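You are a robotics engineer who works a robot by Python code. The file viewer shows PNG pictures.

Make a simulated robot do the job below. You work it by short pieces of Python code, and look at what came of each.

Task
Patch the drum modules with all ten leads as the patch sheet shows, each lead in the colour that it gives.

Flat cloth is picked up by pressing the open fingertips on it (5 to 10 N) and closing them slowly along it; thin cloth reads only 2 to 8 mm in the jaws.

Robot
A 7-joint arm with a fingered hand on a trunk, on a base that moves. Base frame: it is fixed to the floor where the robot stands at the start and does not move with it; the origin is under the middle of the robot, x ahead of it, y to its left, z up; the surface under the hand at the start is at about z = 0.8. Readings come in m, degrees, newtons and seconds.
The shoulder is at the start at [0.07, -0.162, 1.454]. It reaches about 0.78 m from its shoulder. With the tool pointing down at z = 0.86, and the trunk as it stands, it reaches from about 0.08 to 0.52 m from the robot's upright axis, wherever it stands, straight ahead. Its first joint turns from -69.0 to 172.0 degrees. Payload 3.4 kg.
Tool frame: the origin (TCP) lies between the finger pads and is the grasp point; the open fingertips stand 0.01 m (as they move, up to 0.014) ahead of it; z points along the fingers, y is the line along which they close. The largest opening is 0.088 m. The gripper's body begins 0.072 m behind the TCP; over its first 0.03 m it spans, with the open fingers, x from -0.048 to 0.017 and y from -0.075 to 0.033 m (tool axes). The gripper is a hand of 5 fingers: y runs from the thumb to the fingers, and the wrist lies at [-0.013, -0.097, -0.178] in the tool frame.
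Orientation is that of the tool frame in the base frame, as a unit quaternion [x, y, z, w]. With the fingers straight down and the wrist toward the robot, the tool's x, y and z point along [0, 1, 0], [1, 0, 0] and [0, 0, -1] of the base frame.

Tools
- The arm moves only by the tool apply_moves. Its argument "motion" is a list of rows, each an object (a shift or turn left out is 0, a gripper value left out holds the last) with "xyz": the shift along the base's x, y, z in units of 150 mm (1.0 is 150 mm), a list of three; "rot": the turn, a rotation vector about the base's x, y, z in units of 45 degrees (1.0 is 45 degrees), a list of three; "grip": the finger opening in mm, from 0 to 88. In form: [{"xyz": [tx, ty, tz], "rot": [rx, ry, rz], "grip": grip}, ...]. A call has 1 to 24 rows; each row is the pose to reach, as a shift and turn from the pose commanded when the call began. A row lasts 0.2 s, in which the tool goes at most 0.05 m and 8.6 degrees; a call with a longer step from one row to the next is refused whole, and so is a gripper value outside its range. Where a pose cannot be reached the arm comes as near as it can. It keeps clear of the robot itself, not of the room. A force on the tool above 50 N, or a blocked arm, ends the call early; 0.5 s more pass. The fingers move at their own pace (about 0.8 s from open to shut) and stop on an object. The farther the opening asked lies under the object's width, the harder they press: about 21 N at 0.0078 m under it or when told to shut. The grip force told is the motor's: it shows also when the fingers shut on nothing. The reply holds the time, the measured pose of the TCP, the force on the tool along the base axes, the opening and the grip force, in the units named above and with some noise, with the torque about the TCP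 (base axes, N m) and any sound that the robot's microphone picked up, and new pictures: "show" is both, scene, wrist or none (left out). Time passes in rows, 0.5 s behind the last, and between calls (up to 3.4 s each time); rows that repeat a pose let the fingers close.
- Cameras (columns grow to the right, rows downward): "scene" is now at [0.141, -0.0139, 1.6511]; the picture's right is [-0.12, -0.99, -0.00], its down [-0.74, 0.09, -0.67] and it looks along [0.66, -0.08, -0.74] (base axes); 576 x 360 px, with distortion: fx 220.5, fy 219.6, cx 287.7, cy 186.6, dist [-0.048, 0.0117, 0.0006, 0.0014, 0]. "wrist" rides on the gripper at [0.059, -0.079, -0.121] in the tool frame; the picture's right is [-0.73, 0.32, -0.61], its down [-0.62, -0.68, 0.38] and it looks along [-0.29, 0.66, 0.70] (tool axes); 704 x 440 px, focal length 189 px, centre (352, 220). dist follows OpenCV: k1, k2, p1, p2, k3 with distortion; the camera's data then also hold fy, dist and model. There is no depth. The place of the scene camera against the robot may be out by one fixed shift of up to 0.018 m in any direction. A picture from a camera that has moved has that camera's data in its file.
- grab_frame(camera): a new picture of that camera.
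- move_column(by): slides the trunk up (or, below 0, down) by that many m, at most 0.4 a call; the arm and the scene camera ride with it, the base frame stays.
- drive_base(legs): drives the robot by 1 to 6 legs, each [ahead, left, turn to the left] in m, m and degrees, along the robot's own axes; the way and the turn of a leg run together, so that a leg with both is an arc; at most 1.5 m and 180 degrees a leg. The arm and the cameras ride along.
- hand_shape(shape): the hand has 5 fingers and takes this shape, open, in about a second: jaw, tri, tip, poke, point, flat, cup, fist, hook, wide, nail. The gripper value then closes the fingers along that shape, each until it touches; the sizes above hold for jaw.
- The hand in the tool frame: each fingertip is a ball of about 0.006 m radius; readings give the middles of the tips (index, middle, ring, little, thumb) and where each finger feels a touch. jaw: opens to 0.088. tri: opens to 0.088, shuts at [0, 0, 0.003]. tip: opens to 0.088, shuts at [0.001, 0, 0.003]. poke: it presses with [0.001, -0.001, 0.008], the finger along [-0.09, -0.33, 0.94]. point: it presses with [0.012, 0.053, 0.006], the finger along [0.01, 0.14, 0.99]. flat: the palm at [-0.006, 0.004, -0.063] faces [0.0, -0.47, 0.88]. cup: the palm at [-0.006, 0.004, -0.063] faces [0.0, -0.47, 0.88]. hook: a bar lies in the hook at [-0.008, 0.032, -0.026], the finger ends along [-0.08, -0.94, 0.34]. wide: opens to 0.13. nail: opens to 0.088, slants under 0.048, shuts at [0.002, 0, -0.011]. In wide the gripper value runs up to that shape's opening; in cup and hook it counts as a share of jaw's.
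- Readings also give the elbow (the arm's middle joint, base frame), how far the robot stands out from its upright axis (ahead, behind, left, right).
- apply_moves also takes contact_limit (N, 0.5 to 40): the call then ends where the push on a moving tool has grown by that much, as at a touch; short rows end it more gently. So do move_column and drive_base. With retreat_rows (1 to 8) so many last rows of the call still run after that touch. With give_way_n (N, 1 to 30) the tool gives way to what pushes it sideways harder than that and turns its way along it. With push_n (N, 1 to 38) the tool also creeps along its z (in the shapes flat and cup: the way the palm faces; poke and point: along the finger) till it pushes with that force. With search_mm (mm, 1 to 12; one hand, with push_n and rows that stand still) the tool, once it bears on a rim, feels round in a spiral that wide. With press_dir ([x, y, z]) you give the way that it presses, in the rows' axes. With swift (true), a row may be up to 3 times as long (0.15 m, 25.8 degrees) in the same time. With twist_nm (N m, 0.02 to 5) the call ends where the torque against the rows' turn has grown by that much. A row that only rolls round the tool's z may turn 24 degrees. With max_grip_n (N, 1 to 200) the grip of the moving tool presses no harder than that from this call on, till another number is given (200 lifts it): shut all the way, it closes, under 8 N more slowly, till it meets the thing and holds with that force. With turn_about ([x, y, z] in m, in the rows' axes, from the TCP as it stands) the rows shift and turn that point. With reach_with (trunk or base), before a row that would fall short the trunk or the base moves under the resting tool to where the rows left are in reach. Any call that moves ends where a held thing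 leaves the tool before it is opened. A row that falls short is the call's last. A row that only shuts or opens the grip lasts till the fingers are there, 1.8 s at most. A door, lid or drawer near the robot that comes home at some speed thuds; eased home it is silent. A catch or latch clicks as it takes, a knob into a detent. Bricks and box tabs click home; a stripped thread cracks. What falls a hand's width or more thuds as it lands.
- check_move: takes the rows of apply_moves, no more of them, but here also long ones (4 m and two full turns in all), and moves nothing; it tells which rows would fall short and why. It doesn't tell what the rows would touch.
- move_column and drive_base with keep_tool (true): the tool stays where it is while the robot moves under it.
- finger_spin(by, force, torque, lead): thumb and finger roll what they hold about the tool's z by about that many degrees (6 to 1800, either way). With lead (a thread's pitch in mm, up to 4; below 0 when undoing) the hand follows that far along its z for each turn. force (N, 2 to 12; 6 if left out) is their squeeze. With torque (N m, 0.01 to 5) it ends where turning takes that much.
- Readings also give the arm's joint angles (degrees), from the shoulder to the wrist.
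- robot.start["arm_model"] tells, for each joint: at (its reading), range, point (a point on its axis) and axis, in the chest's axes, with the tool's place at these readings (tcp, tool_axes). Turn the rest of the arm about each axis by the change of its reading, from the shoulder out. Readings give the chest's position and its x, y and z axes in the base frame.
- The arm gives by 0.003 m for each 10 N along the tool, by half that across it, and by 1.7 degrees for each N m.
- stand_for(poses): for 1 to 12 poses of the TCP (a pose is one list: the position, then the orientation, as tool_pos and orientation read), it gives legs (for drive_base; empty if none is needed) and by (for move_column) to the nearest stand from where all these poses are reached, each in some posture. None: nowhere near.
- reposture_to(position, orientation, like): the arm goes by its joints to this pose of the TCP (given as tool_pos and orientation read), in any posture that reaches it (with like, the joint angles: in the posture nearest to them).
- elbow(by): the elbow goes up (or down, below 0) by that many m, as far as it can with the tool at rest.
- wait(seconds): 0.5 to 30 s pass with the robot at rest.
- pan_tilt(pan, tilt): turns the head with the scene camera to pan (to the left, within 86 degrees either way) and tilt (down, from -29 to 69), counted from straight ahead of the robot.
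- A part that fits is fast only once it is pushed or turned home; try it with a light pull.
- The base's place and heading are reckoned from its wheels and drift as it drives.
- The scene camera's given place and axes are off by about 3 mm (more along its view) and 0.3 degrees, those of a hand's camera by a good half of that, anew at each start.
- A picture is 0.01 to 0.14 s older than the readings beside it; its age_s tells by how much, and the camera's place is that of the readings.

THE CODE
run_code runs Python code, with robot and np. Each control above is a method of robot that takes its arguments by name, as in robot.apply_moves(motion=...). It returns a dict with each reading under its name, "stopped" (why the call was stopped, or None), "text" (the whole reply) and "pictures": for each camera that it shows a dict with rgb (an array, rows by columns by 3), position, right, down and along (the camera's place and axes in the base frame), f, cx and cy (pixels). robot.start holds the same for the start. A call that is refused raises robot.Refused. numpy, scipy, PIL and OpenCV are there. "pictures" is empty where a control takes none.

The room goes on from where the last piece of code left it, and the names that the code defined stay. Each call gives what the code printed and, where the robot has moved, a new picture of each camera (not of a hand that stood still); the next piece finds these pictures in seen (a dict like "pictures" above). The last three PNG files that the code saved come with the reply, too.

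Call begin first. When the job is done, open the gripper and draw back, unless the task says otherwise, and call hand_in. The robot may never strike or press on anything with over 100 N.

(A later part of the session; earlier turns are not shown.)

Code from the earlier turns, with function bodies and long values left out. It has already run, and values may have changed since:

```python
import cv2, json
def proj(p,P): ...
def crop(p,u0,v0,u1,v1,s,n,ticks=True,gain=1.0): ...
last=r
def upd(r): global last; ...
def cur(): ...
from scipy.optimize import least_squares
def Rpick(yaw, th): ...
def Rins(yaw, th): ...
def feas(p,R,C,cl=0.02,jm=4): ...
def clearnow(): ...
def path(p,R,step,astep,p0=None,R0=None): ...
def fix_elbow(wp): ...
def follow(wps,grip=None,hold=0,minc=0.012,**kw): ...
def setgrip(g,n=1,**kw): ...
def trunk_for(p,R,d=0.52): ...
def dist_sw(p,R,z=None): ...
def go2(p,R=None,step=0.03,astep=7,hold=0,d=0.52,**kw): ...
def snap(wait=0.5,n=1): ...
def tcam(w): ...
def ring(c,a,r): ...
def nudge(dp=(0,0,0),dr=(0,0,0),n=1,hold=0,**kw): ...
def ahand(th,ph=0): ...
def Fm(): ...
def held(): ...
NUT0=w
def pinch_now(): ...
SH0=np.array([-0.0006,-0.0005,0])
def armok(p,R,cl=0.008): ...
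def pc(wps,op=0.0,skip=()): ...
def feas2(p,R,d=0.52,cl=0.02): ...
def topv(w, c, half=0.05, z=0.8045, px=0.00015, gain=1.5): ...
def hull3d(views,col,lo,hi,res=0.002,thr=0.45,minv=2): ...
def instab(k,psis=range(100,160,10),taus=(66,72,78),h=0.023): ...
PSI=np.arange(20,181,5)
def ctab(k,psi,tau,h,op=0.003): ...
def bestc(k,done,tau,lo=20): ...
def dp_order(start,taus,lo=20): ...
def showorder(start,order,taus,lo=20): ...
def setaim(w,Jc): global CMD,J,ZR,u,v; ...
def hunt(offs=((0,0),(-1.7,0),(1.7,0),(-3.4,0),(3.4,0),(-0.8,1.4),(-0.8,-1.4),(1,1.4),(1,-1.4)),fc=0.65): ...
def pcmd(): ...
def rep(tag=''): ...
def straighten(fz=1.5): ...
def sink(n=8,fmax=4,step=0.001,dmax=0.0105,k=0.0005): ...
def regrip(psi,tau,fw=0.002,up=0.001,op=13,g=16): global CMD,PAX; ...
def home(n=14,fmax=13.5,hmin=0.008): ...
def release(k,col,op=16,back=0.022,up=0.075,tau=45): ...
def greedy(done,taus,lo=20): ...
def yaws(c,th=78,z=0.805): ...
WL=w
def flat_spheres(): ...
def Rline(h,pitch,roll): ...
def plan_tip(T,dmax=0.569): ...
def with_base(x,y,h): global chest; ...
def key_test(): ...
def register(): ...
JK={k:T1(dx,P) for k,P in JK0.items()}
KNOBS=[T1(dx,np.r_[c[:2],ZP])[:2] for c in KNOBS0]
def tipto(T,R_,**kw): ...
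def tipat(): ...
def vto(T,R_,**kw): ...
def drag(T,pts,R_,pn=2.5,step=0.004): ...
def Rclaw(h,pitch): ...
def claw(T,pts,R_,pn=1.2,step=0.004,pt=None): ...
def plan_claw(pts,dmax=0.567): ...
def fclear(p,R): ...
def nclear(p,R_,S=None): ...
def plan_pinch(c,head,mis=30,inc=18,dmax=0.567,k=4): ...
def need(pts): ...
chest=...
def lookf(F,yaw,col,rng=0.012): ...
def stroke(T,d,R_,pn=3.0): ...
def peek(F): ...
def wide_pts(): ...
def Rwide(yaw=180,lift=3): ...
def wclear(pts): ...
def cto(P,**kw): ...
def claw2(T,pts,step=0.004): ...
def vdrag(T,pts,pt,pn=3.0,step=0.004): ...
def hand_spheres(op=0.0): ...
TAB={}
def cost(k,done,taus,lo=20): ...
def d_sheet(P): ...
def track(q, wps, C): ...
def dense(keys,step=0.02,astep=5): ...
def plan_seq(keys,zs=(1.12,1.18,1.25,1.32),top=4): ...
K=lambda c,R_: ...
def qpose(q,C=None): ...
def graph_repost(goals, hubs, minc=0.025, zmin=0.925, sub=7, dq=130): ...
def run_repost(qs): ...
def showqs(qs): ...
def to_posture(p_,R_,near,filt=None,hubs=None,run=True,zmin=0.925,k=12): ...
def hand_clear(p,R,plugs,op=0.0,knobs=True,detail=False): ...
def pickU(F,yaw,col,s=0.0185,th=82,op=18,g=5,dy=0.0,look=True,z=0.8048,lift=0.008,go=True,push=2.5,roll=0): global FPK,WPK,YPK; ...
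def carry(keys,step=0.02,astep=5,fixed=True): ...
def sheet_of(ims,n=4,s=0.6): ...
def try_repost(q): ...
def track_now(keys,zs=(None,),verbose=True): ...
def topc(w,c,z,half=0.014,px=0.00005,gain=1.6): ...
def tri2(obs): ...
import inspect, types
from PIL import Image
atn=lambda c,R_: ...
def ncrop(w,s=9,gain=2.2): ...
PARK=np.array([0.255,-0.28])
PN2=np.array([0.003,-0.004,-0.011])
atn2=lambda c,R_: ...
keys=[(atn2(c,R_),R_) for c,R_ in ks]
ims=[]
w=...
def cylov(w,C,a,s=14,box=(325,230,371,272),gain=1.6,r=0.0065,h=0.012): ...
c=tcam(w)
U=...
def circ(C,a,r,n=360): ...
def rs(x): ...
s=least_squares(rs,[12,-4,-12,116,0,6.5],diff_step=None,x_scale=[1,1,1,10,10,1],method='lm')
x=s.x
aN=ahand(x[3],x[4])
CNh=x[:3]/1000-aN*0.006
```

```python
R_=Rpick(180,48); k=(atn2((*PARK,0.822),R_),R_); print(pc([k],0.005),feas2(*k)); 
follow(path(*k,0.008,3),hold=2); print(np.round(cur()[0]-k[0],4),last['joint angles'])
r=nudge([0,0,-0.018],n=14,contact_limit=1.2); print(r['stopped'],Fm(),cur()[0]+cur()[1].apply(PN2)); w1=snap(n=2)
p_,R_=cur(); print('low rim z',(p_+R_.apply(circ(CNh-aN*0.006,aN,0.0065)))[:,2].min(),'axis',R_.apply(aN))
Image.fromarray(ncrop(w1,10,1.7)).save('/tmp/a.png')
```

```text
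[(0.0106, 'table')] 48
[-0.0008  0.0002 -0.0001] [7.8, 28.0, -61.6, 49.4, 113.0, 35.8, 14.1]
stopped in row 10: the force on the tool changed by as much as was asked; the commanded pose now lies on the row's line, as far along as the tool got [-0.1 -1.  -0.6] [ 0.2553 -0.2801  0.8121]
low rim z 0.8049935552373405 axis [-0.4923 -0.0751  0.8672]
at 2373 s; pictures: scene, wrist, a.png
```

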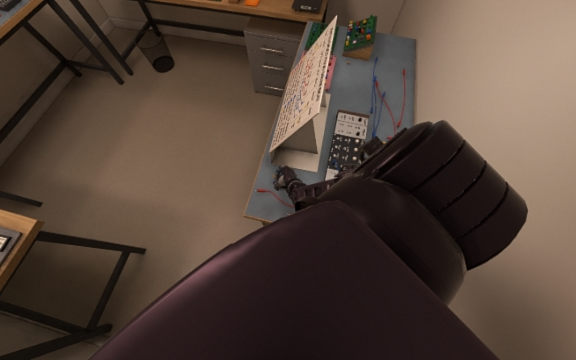

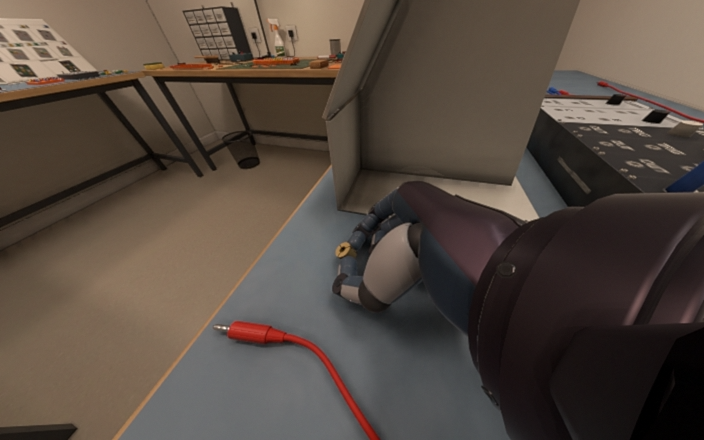

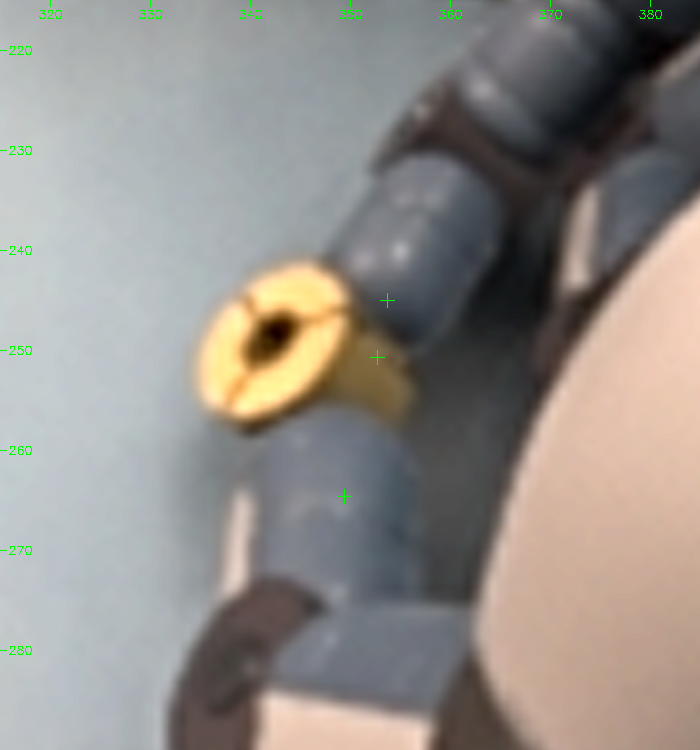

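```python
for i in range(6):
    nudge([0,0,-0.001],hold=3); p_,R_=cur(); print(np.round(Fm(),1),'low rim %.4f'%(p_+R_.apply(circ(CNh-aN*0.006,aN,0.0065)))[:,2].min())
    if Fm()[2]>0.7: break
setgrip(22,n=4); w1=snap(n=2)
nudge([0.006,0,0.022],n=4,hold=1); w2=snap(n=3)
Image.fromarray(np.hstack([ncrop(w1,8,1.7),topc(w2,PARK,0.812,half=0.018,px=0.00006)])).save('/tmp/a.png')
```

```text
[ 0.5 -0.4  3.6] low rim 0.8046
Traceback (most recent call last):
  File "code312", line 6, in <module>
    Image.fromarray(np.hstack([ncrop(w1,8,1.7),topc(w2,PARK,0.812,half=0.018,px=0.00006)])).save('/tmp/a.png')
                    ~~~~~~~~~^^^^^^^^^^^^^^^^^^^^^^^^^^^^^^^^^^^^^^^^^^^^^^^^^^^^^^^^^^^^^
ValueError: all the input array dimensions except for the concatenation axis must match exactly, but along dimension 0, the array at index 0 has size 600 and the array at index 1 has size 599
at 2379 s; pictures: scene, wrist
```

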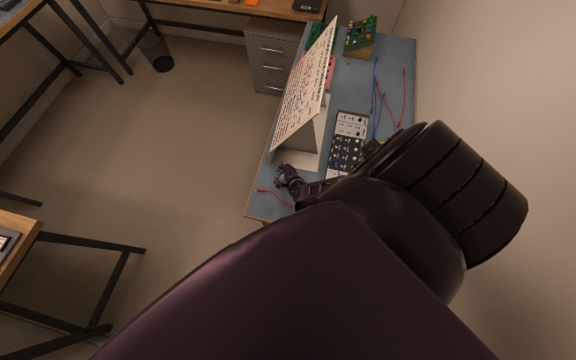

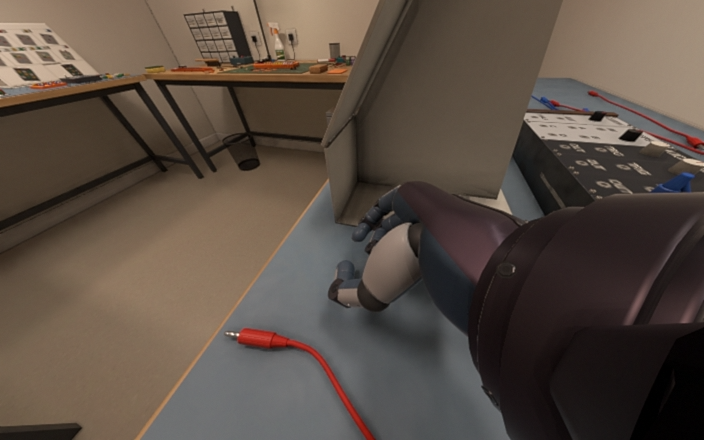

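```python
def hs(ims):
    H=max(i.shape[0] for i in ims); return np.hstack([np.pad(i,((0,H-i.shape[0]),(0,0),(0,0))) for i in ims])
def sv(ims,name='/tmp/a.png'): Image.fromarray(hs(ims) if isinstance(ims,list) else ims).save(name)
R_=Rpick(180,80); k=(atn2((PARK[0]+0.035,PARK[1]-0.01,0.845),R_),R_); print(pc([k],0.012),feas2(*k))
go2(*k,step=0.015,astep=5,hold=2); w3=snap(n=3)
sv([ncrop(w1,8,1.7),topc(w3,PARK,0.812,half=0.018,px=0.00006)])
```

```text
[(0.027, 'table')] 31
at 2381 s; pictures: scene, wrist, a.png
```

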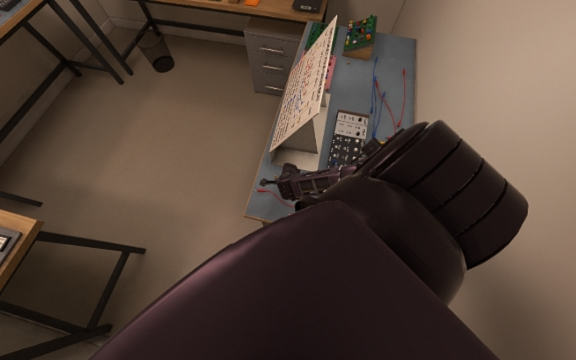

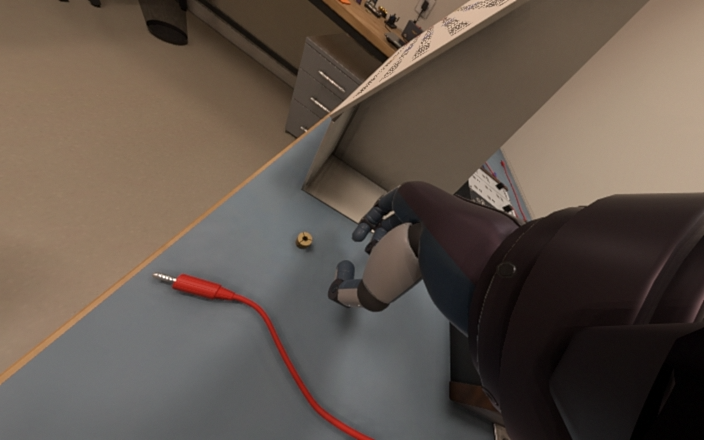

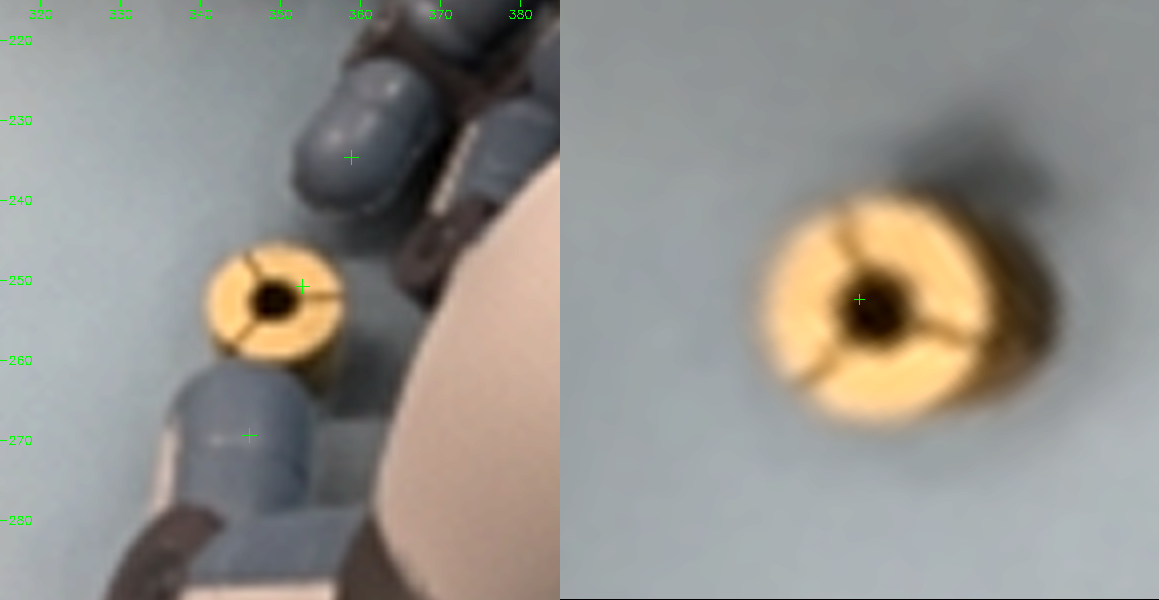

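```python
WPARK=w3; NUT=np.array([0.2545,-0.281])
print(type(NUT0),type(WL))
o=[]
for W in (NUT0,WL):
    try: o.append(topc(W,(0.653,-0.0997),0.8123,half=0.016,px=0.00006)); print(W['position'])
    except Exception as e: print(e)
o.append(topc(w3,NUT,0.8123,half=0.016,px=0.00006)); print(w3['position']-np.r_[NUT,0.8123])
sv(o)
```

```text
<class 'dict'> <class 'dict'>
[ 0.6099 -0.1808  0.9796]
[ 0.6969 -0.1542  1.0014]
[-0.0014 -0.0861  0.1524]
at 2381 s; pictures: a.png
```

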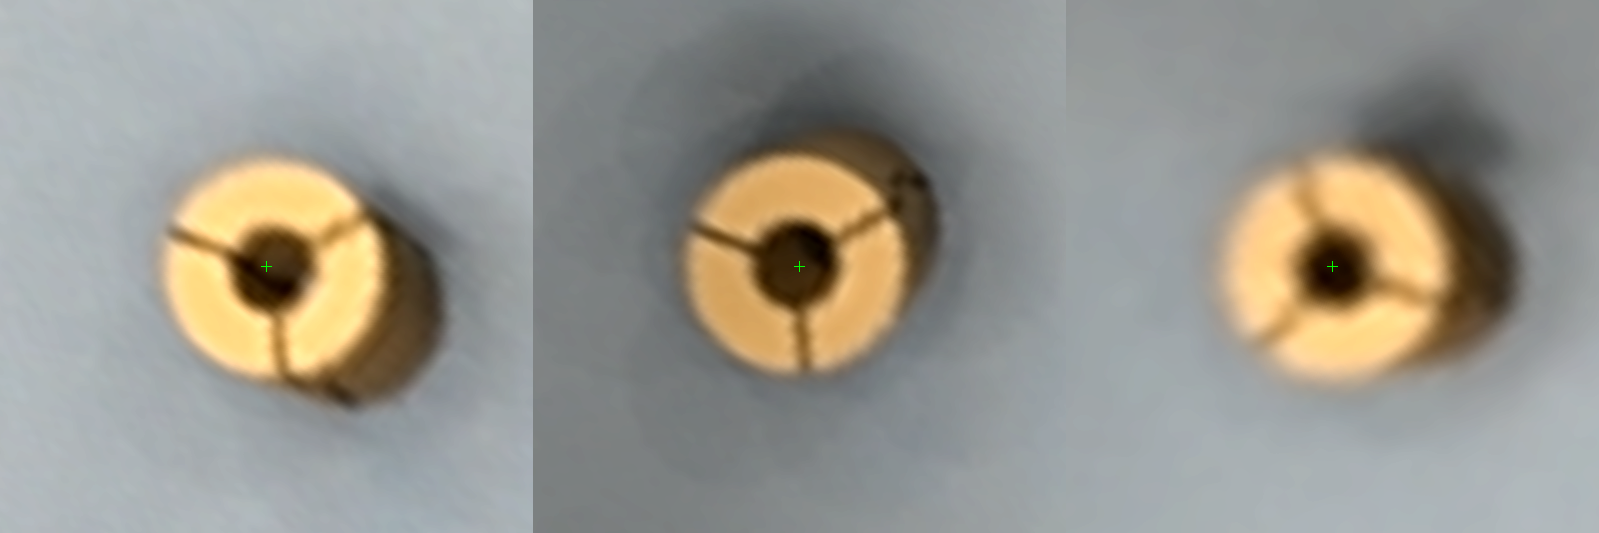

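```python
T0=np.array([0.653,-0.0997,0.8123]); print(proj(NUT0,T0),proj(WL,T0),NUT0['rgb'].shape,proj(w3,np.r_[NUT,0.8123]))
R_=Rpick(180,88); k=(atn2((PARK[0]+0.055,PARK[1]+0.02,0.822),R_),R_); print(pc([k],0.012),feas2(*k))
if pc([k],0.012)[0][0]>0.008 and feas2(*k)>3:
    go2(*k,step=0.015,astep=5,hold=2); w4=snap(n=5); print(proj(w4,np.r_[NUT,0.8123]),w4['position']-np.r_[NUT,0.8123])
    sv(o[:2]+[topc(w4,NUT,0.8123,half=0.016,px=0.00006)])
```

```text
[[141.6333 193.4165]] [[ 95.1481 199.4893]] (440, 704, 3) [[304.8819 238.0605]]
[(0.0346, 'table')] 51
[[264.762  234.6951]] [ 0.0033 -0.0558  0.1236]
at 2383 s; pictures: scene, wrist, a.png
```

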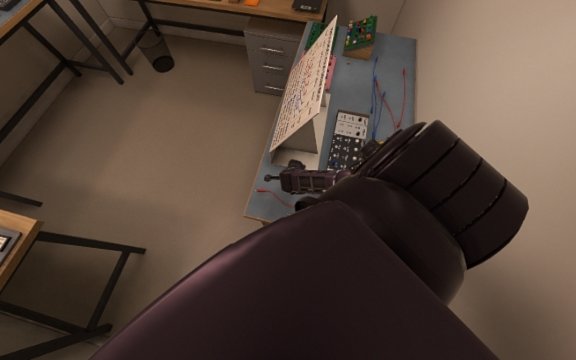

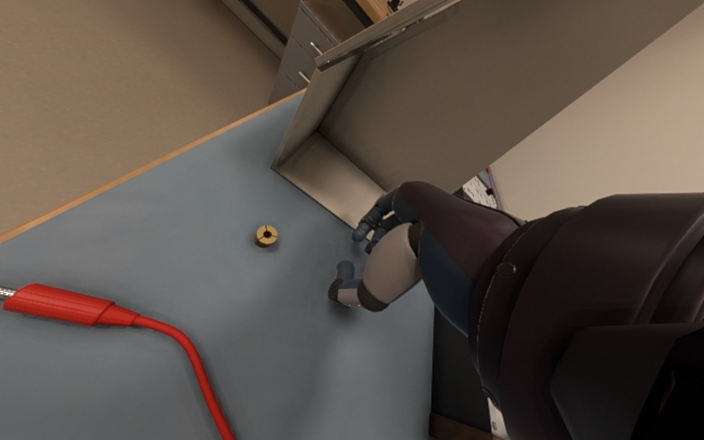

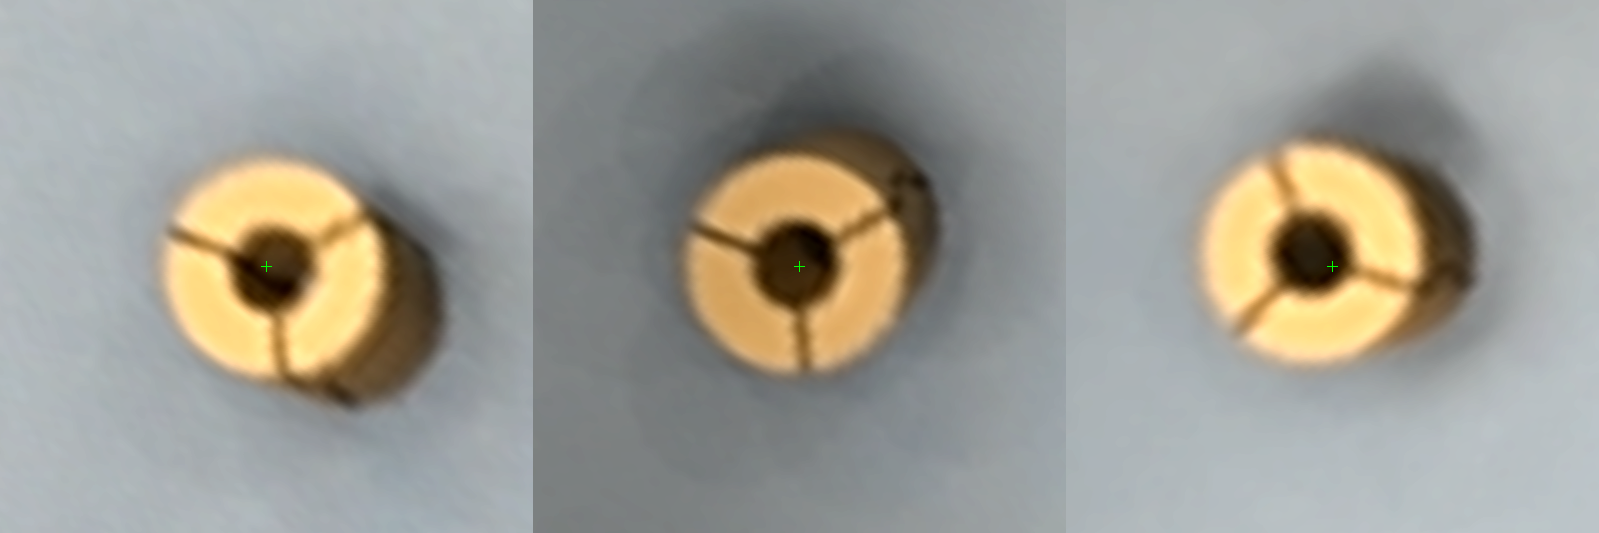

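```python
NUT=np.array([0.2552,-0.280]); NUTROT=47
print({k:np.round(v[:2],3).tolist() for k,v in JK.items()}); print(np.round(np.array(KNOBS),3).tolist() if not isinstance(KNOBS,dict) else KNOBS); print(SH0)
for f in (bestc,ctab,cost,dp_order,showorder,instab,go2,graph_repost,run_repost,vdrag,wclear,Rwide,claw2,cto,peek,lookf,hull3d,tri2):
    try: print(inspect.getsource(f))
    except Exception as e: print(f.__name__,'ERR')
```

```text
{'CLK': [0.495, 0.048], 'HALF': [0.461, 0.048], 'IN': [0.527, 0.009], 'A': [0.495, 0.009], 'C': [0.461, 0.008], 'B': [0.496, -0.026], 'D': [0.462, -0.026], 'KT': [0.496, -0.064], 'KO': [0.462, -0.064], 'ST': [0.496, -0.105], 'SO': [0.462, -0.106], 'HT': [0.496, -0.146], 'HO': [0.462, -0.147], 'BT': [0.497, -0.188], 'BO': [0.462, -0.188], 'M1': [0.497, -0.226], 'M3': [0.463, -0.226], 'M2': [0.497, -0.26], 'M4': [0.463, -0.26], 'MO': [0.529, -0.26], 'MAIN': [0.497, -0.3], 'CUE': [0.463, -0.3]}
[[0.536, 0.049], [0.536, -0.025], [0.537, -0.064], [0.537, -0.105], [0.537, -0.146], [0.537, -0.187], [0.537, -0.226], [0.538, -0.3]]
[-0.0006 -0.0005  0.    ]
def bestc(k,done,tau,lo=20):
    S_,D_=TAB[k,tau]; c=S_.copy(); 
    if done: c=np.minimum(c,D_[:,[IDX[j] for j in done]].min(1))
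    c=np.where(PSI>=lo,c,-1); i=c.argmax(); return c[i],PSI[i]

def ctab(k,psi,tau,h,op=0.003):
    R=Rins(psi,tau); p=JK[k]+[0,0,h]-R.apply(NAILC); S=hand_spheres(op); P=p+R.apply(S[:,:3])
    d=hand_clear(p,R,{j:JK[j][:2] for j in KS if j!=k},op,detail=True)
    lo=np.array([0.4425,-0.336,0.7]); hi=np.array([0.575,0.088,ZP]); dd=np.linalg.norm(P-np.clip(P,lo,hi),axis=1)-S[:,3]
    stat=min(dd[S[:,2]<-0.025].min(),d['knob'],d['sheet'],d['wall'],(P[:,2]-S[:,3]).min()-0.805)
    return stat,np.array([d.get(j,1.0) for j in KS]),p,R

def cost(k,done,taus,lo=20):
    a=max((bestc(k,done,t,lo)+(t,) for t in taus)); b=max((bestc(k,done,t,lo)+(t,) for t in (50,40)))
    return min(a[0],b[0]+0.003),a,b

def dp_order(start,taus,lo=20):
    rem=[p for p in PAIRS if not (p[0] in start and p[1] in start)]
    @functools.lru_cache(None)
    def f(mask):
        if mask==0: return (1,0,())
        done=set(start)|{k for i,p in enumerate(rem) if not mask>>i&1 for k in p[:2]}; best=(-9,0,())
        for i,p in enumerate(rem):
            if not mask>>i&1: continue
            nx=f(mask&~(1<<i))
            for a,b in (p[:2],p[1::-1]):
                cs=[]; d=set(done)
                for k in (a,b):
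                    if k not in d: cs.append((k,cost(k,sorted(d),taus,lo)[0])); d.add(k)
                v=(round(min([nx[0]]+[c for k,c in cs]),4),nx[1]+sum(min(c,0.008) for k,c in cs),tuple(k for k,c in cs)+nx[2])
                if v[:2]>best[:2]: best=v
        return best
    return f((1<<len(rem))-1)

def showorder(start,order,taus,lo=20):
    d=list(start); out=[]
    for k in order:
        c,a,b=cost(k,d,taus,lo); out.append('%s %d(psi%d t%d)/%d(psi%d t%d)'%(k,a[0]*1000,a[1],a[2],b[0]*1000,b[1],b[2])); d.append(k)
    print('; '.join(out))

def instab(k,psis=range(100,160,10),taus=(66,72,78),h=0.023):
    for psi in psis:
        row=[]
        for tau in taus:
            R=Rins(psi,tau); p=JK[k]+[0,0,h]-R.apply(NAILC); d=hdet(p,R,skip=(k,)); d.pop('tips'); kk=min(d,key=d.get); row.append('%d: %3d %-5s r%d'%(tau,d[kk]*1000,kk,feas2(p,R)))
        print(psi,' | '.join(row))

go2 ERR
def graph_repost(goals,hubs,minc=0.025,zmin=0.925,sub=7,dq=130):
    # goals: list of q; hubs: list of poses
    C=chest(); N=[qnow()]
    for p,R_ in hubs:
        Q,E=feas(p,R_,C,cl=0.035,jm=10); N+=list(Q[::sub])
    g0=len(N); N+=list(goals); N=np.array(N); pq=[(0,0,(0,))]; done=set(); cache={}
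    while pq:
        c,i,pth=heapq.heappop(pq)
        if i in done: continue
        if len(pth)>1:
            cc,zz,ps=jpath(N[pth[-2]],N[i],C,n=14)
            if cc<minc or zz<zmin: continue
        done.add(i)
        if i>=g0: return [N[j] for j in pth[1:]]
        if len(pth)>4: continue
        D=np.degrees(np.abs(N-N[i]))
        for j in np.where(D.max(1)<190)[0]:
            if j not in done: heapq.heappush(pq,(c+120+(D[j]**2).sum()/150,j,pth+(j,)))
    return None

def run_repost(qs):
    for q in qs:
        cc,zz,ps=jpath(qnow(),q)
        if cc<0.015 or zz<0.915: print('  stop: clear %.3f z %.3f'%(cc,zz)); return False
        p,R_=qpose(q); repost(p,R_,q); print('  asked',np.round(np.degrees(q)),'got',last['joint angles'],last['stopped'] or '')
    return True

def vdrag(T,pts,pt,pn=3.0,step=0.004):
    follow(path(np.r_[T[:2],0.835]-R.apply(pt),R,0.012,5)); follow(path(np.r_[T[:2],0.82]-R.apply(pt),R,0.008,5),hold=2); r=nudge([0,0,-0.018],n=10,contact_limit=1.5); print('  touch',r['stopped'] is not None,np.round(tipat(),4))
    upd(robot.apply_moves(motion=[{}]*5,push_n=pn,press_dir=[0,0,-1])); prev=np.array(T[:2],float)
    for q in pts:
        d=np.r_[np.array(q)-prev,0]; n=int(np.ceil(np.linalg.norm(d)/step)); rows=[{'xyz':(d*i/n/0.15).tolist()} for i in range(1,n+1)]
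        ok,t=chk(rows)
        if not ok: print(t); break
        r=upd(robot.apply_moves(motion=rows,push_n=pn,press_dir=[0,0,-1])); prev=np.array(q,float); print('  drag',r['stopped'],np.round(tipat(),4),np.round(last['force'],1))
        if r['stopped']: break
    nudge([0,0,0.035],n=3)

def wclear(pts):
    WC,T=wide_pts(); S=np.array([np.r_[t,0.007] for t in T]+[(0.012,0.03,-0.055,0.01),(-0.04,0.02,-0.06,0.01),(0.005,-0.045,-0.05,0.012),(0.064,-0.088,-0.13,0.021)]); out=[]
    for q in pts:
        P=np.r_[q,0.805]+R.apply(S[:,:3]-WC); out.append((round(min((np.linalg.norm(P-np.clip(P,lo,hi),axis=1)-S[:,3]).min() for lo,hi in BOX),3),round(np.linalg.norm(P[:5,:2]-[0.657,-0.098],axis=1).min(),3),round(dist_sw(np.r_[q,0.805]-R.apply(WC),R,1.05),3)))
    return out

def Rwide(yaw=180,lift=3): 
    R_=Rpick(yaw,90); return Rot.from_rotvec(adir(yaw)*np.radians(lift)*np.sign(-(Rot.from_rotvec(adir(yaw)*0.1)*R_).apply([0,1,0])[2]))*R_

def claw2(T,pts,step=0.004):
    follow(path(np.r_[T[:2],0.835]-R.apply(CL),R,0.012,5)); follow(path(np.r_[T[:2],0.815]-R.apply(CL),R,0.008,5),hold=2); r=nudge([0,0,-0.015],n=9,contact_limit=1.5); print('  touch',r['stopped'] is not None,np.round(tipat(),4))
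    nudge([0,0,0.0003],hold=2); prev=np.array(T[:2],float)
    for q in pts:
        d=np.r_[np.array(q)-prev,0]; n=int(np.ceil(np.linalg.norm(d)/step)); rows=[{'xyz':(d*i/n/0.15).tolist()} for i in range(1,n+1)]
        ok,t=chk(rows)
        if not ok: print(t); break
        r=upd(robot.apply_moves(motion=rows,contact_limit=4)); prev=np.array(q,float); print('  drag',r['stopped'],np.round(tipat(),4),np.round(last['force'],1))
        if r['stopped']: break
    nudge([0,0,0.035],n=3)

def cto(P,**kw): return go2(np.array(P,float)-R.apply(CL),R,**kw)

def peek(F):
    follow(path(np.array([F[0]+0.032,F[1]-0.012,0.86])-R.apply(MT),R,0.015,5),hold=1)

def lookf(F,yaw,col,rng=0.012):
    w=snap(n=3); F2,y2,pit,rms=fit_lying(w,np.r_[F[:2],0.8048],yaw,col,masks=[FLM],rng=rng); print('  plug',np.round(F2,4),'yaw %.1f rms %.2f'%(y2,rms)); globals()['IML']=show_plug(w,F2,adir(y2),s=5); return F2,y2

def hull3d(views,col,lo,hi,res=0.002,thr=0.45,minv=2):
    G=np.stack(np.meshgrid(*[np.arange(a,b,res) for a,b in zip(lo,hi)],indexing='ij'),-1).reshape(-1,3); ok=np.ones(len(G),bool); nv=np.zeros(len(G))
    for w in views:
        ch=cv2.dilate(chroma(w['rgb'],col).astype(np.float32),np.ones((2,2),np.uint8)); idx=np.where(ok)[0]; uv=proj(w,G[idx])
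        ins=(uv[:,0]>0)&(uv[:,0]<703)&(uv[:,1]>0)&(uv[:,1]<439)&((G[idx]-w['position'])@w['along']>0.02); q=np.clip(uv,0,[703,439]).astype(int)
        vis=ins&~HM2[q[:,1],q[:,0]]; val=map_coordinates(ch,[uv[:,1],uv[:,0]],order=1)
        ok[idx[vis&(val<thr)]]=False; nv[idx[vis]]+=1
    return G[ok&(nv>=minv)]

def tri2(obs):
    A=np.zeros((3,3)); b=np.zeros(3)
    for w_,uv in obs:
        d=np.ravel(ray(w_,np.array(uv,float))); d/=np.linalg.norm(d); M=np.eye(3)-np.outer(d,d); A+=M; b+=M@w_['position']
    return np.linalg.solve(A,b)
at 2383 s; pictures: none, as the robot has not moved
```

```python
print(sorted({k[1] for k in TAB}),PSI)
S0=['BO','M2']
for od in ("CLK IN A ST C KT D HT B BT KO M1 MO MAIN SO M3 HO M4","CLK IN ST A KT C HT D BT B M1 KO MO MAIN M3 SO M4 HO","A ST CLK IN C KT D HT B BT","C KT A ST CLK IN D HT B BT","A ST C KT CLK IN D HT B BT","A ST B BT CLK IN C KT D HT"):
    showorder(S0,od.split(),(55,) if ('CLK',55) in TAB else (50,)); print()
```

```text
[40, 47, 50, 55, 63] [ 20  25  30  35  40  45  50  55  60  65  70  75  80  85  90  95 100 105 110 115 120 125 130 135 140 145 150 155 160 165 170 175 180]
CLK 22(psi40 t55)/22(psi30 t40); IN 25(psi105 t55)/22(psi100 t40); A 15(psi40 t55)/16(psi35 t50); ST 26(psi20 t55)/22(psi20 t40); C 13(psi50 t55)/14(psi45 t40); KT 12(psi75 t55)/9(psi65 t40); D 12(psi125 t55)/12(psi120 t40); HT 17(psi140 t55)/17(psi45 t40); B 6(psi105 t55)/5(psi110 t40); BT 18(psi140 t55)/15(psi145 t40); KO 12(psi45 t55)/14(psi35 t40); M1 13(psi70 t55)/10(psi65 t40); MO 14(psi135 t55)/12(psi125 t50); MAIN 22(psi45 t55)/20(psi40 t50); SO 12(psi45 t55)/15(psi30 t40); M3 14(psi30 t55)/13(psi25 t50); HO 5(psi60 t55)/5(psi55 t40); M4 14(psi40 t55)/13(psi35 t50)

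CLK 22(psi40 t55)/22(psi30 t40); IN 25(psi105 t55)/22(psi100 t40); ST 26(psi20 t55)/22(psi20 t40); A 15(psi40 t55)/16(psi35 t50); KT 12(psi75 t55)/9(psi65 t40); C 13(psi50 t55)/14(psi45 t40); HT 17(psi140 t55)/17(psi45 t40); D 12(psi125 t55)/12(psi120 t40); BT 18(psi140 t55)/15(psi145 t40); B 6(psi105 t55)/5(psi110 t40); M1 13(psi70 t55)/10(psi65 t40); KO 12(psi45 t55)/14(psi35 t40); MO 14(psi135 t55)/12(psi125 t50); MAIN 22(psi45 t55)/20(psi40 t50); M3 14(psi30 t55)/13(psi25 t50); SO 12(psi45 t55)/15(psi30 t40); M4 14(psi40 t55)/13(psi35 t50); HO 5(psi60 t55)/5(psi55 t40)

A 25(psi110 t55)/22(psi105 t40); ST 26(psi20 t55)/22(psi20 t40); CLK 11(psi75 t55)/9(psi65 t40); IN 13(psi130 t55)/12(psi130 t50); C 13(psi50 t55)/14(psi45 t40); KT 12(psi75 t55)/9(psi65 t40); D 12(psi125 t55)/12(psi120 t40); HT 17(psi140 t55)/17(psi45 t40); B 6(psi105 t55)/5(psi110 t40); BT 18(psi140 t55)/15(psi145 t40)

C 26(psi110 t55)/24(psi60 t40); KT 21(psi30 t55)/22(psi20 t40); A 15(psi130 t55)/15(psi130 t40); ST 18(psi140 t55)/18(psi40 t40); CLK 4(psi110 t55)/9(psi65 t40); IN 13(psi130 t55)/12(psi130 t50); D 12(psi125 t55)/12(psi120 t40); HT 17(psi140 t55)/17(psi45 t40); B 6(psi105 t55)/5(psi110 t40); BT 18(psi140 t55)/15(psi145 t40)

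A 25(psi110 t55)/22(psi105 t40); ST 26(psi20 t55)/22(psi20 t40); C 13(psi50 t55)/14(psi45 t40); KT 12(psi75 t55)/9(psi65 t40); CLK 4(psi110 t55)/9(psi65 t40); IN 13(psi130 t55)/12(psi130 t50); D 12(psi125 t55)/12(psi120 t40); HT 17(psi140 t55)/17(psi45 t40); B 6(psi105 t55)/5(psi110 t40); BT 18(psi140 t55)/15(psi145 t40)

A 25(psi110 t55)/22(psi105 t40); ST 26(psi20 t55)/22(psi20 t40); B 15(psi135 t55)/16(psi45 t40); BT 21(psi165 t55)/19(psi170 t40); CLK 11(psi75 t55)/9(psi65 t40); IN 9(psi130 t55)/7(psi130 t50); C 8(psi50 t55)/8(psi45 t40); KT 12(psi75 t55)/9(psi65 t40); D 4(psi140 t55)/11(psi40 t40); HT 6(psi60 t55)/9(psi65 t40)
at 2383 s; pictures: none, as the robot has not moved
```

```python
def via(ks,op=0.009,minc=0.012,step=0.025,astep=6,**kw):
    keys=[K(c,R_) for c,R_ in ks]; cl=pc(keys,op); fe=[feas2(*k) for k in keys]
    if min(c[0] for c in cl)<minc or min(fe)<2: print('NOT MOVED',cl,fe); return False
    for k in keys:
        r=go2(*k,step=step,astep=astep,**kw); e=np.linalg.norm(cur()[0]-k[0])
        if r['stopped'] or e>0.007: print('SHORT',r['stopped'],round(e,4),last['joint angles']); return False
    print('  at',np.round(pinch_now(),4),last['joint angles'],'z %.2f clear %.3f'%(chest()[0][2],clearnow())); return True
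setgrip(18)
ok=via([((0.33,-0.31,0.88),Rpick(180,80)),((0.50,-0.33,0.95),Rpick(185,85)),((0.62,-0.2,0.94),Rpick(195,90)),((0.665,-0.02,0.86),Rpick(200,88))])
w=snap(n=3); sv([topv(w,(0.65,0.0),half=0.07,px=0.00016)])
```

```text
Traceback (most recent call last):
  File "code318", line 9, in <module>
    ok=via([((0.33,-0.31,0.88),Rpick(180,80)),((0.50,-0.33,0.95),Rpick(185,85)),((0.62,-0.2,0.94),Rpick(195,90)),((0.665,-0.02,0.86),Rpick(200,88))])
  File "code318", line 5, in via
    r=go2(*k,step=step,astep=astep,**kw); e=np.linalg.norm(cur()[0]-k[0])
Short: no room: 0.006 at [ 0.6548 -0.0605  0.8693]
at 2398 s; pictures: scene, wrist
```

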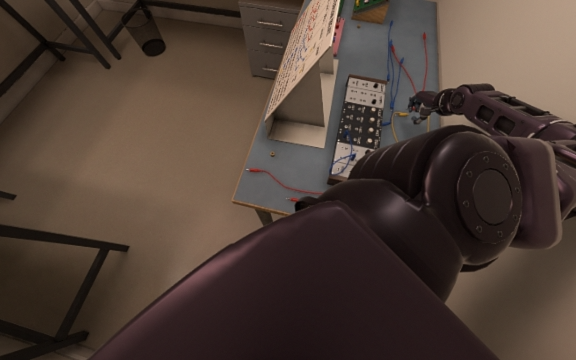

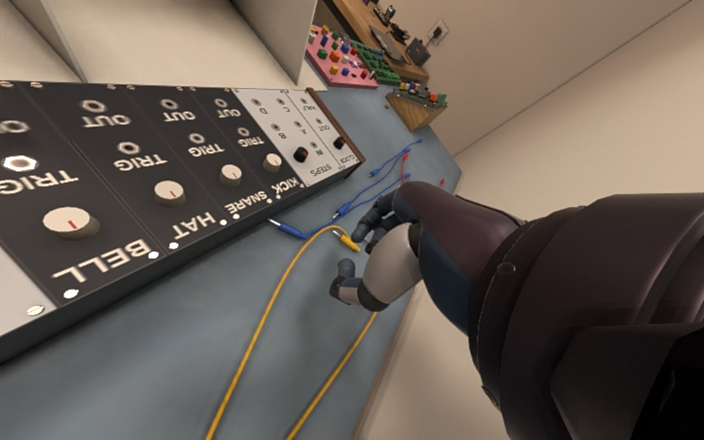

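```python
w=snap(n=3); print(pinch_now(),last['joint angles'],chest()[0],clearnow()); sv([topv(w,(0.66,-0.01),half=0.07,px=0.00016)])
for th in (68,78,88,100): print(th,yaws((0.66,-0.01),th))
```

```text
[ 0.6465 -0.0858  0.8901] [-67.0, 54.0, 45.8, 82.7, 78.7, -26.8, 2.0] [ 0.4424 -0.7033  1.2608] -0.006999999999999951
68 [[45, 165]]
78 [[60, 180]]
88 [[75, 210]]
100 [[90, 225]]
at 2398 s; pictures: scene, wrist, a.png
```

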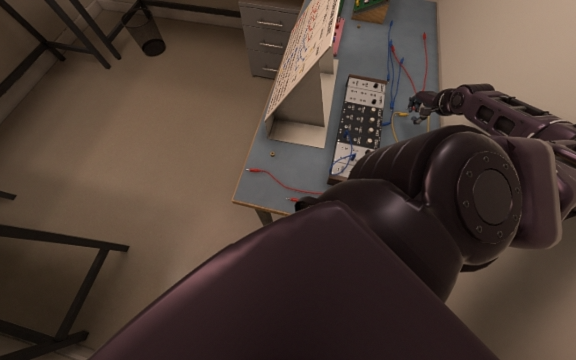

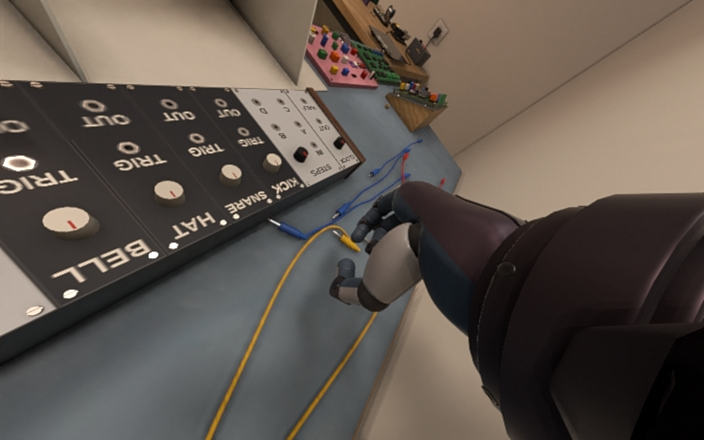

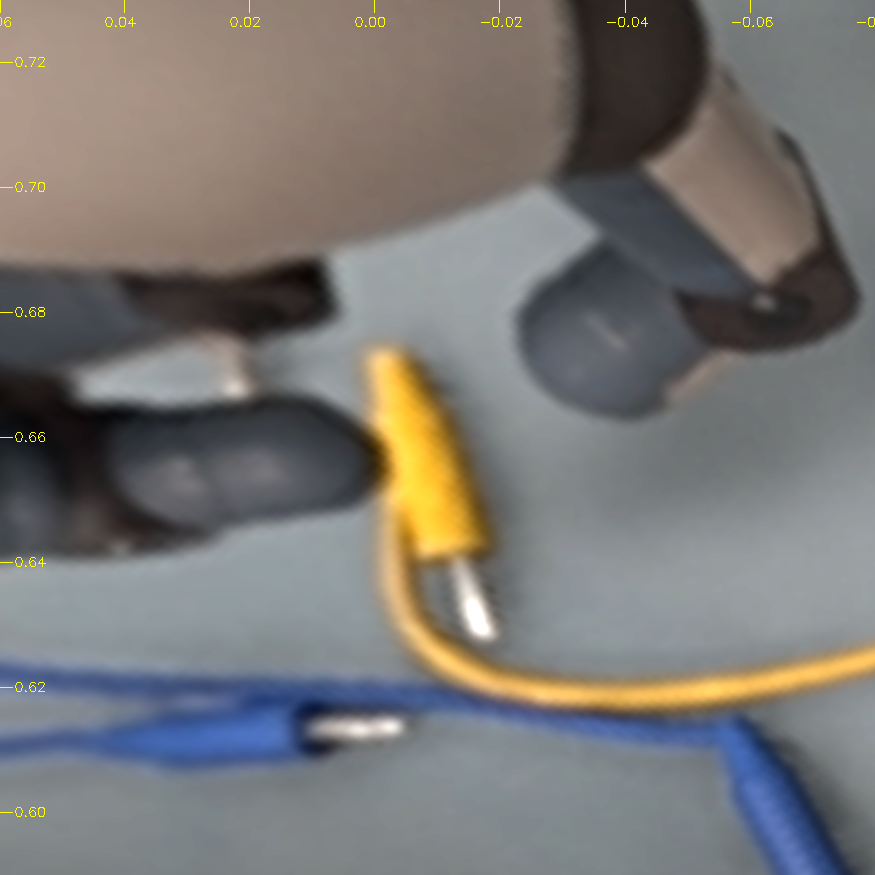

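```python
print(last['elbow'],last['force']); 
Q,E=feas(*cur(),chest(),cl=-0.05,jm=2)
for q,e in list(zip(Q,E))[::4]: print(np.round(np.degrees(q)),np.round(e,3))
import dis
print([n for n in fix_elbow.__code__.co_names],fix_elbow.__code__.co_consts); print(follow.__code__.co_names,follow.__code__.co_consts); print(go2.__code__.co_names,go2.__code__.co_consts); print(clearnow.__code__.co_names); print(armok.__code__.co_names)
```

```text
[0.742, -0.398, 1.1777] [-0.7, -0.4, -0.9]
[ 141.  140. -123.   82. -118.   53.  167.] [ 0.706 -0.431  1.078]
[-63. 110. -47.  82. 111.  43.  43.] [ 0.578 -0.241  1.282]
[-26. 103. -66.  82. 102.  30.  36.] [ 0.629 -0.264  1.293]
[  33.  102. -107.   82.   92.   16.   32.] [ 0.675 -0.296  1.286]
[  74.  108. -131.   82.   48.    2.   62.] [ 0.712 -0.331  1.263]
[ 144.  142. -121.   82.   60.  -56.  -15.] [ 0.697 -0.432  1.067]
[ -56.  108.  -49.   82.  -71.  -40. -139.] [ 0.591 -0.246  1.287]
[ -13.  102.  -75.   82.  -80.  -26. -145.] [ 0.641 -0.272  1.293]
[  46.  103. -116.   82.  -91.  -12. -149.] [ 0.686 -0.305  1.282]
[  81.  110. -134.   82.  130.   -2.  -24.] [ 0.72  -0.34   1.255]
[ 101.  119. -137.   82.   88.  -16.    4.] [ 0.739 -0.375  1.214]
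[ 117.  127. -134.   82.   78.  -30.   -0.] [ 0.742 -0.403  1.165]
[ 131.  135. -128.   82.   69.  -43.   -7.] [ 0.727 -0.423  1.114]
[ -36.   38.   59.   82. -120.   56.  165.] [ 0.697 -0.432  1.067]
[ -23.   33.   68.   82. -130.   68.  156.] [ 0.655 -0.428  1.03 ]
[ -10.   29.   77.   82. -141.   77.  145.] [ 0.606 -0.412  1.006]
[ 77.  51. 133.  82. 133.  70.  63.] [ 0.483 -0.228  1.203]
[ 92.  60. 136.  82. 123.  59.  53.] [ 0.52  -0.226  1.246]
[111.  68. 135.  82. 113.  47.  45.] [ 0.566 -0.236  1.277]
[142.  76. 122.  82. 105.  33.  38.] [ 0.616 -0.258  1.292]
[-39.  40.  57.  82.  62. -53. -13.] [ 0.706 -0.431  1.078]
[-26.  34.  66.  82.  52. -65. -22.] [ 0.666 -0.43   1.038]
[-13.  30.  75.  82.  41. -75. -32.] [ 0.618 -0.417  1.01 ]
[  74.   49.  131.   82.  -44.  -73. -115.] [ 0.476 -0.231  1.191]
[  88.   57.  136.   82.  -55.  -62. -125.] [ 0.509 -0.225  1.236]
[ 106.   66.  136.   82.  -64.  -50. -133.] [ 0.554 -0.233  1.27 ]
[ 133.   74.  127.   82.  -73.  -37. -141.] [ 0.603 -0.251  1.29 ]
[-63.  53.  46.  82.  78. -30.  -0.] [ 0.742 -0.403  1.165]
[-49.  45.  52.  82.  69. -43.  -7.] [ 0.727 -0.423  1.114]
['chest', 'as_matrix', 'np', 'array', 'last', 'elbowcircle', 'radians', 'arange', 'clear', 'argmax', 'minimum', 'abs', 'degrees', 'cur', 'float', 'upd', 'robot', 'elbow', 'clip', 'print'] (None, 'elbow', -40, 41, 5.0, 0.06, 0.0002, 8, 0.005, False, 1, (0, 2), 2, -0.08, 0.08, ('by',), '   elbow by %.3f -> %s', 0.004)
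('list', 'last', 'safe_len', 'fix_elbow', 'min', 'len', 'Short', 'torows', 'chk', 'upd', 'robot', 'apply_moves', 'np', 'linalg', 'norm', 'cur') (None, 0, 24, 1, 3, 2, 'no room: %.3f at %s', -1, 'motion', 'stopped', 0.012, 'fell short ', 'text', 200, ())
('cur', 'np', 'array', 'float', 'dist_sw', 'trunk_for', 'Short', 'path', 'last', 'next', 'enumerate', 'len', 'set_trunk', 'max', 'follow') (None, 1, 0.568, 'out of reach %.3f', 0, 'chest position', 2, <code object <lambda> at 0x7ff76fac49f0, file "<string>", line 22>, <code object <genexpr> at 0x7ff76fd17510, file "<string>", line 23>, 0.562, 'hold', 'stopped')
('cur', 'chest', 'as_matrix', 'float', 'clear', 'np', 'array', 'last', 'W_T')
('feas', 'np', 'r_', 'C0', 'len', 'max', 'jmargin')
at 2398 s; pictures: none, as the robot has not moved
```

```python
upd(robot.elbow(by=-0.07)); print(last['elbow'],last['joint angles'],clearnow())
k=K((0.60,-0.08,0.97),Rpick(195,90)); print(pc([k],0.009)); track_now([k])
follow(path(*k,0.02,5),minc=0.0); print(last['elbow'],last['joint angles'],clearnow(),dist_sw(*k))
qs=to_posture(*k,np.array([-15,105,-75,90,105,35,30]),filt=lambda q:q[2]<-50 and 90<q[4]+q[6]<180,run=False)
```

```text
[0.7249, -0.4265, 1.1131] [-49.5, 43.9, 52.8, 83.0, 68.0, -44.2, -6.6] 0.010100000000000053
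[(0.0554, 'wall')]
  z None n 6/6 margin 16@0 clear 0.006@0 [-44.  45.  62.  98.  55. -64.   9.]
   elbow by -0.070 -> [0.6733, -0.4329, 1.044]
[0.7021, -0.419, 1.0817] [-37.3, 41.9, 62.2, 98.0, 51.2, -68.7, 4.7] 0.032900000000000096 0.4183968125474428
none
at 2402 s; pictures: scene, wrist
```

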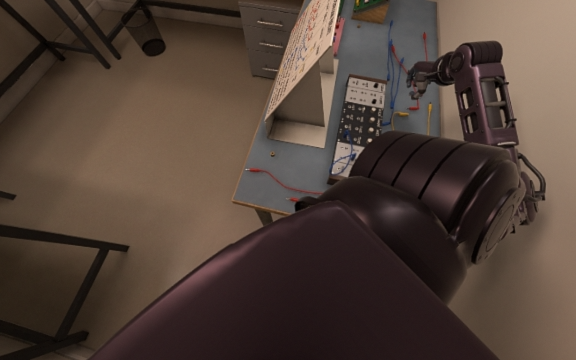

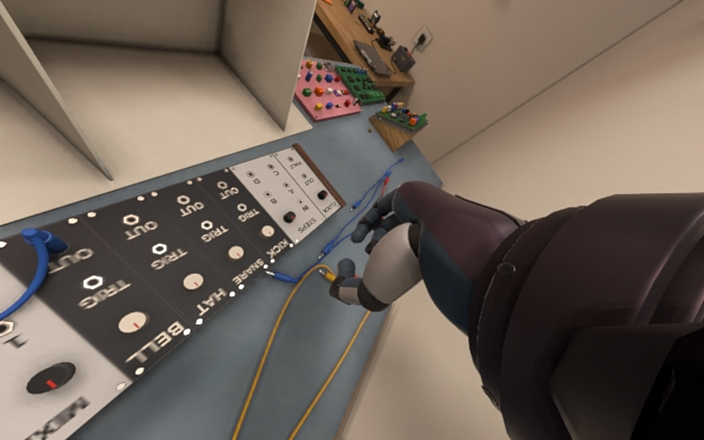

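```python
k=K((0.54,-0.2,1.0),Rpick(190,90)); print(pc([k],0.009),trunk_for(*k)); 
go2(*k,step=0.025); print(last['elbow'],last['joint angles'],clearnow(),dist_sw(*k),chest()[0])
Q,E=feas(*cur(),chest(),cl=0.02,jm=5)
for q,e in list(zip(Q,E))[::4]: print(np.round(np.degrees(q)),np.round(e,3))
```

```text
[(0.1102, 'wall')] 1.445
[0.6434, -0.5429, 1.1845] [-33.1, 12.6, 45.4, 109.2, 24.4, -55.3, 11.3] 0.09160000000000007 0.378866669598296 [ 0.4421 -0.7018  1.4432]
[-37.  91. -42. 109. -20. -47. 151.] [ 0.647 -0.274  1.418]
[ -40.   20.   38.  109. -157.   50. -155.] [ 0.683 -0.524  1.212]
[-30.  10.  49. 109.  25. -57.   5.] [ 0.626 -0.547  1.172]
[143.  89. 138. 109. -20. -47. 151.] [ 0.647 -0.274  1.418]
[-40.  20.  38. 109.  23. -50.  25.] [ 0.683 -0.524  1.212]
at 2407 s; pictures: scene, wrist
```

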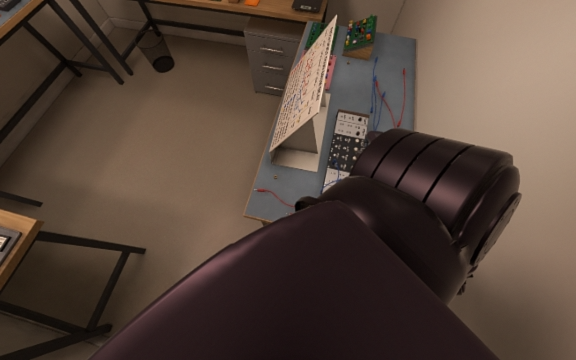

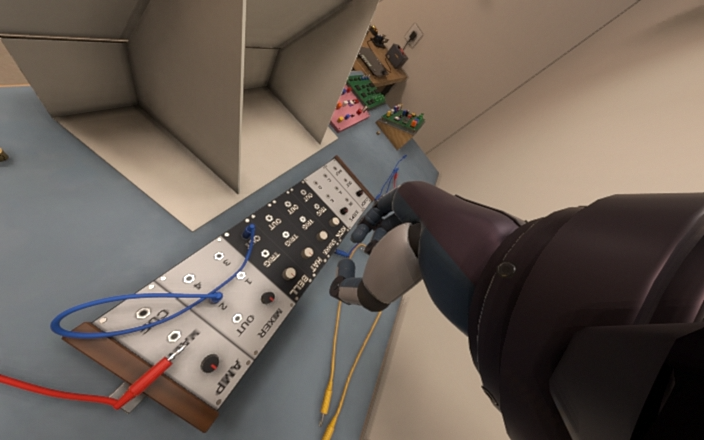

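```python
GOOD=lambda q:q[2]<-45 and 80<q[4]+q[6]<185 and q[5]>15
kg=K((0.60,-0.14,0.96),Rpick(195,95))
HUBS=[cur(),kg,K((0.50,-0.33,0.97),Rpick(185,80)),K((0.42,-0.36,0.98),Rpick(180,70)),K((0.52,-0.25,0.99),Rpick(150,80)),K((0.52,-0.25,0.99),Rins(90,20))]
import time; t=time.time(); qs=to_posture(*kg,np.array([-10,80,-70,85,150,44,-30]),filt=GOOD,hubs=HUBS,run=False); print(time.time()-t)
```

```text
[-43.  80. -28.  85. -27. -27. 142.] 0.031 0.930 [ 0.5  -0.2   0.94] [ 0.6  -0.14  0.99]
[-37.  91. -42. 109. -20. -47. 151.] 0.064 0.940 [ 0.54 -0.2   0.95] [ 0.6  -0.14  0.99]
[ -8.  84. -71.  85. 148.  31. -25.] 0.083 0.935 [ 0.54 -0.3   0.94] [ 0.6  -0.14  0.99]
1.4254326820373535
at 2407 s; pictures: none, as the robot has not moved
```

```python
print(run_repost(qs)); print(last['elbow'],last['joint angles'],clearnow(),np.round(pinch_now(),3),last['force'])
```

```text
asked [-43.  80. -28.  85. -27. -27. 142.] got [-43.4, 78.9, -27.1, 84.5, -27.1, -27.2, 141.1] 
  asked [-37.  91. -42. 109. -20. -47. 151.] got [-43.2, 91.2, -36.0, 109.8, -21.2, -47.6, 151.9] 
  asked [ -8.  84. -71.  85. 148.  31. -25.] got [-9.5, 84.9, -69.6, 86.2, 148.6, 31.7, -24.5] 
True
[0.6474, -0.2826, 1.388] [-9.5, 84.9, -69.6, 86.2, 148.6, 31.7, -24.5] 0.08760000000000007 [ 0.599 -0.141  0.962] [0.2, 0.4, 0.5]
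at 2415 s; pictures: scene, wrist
```

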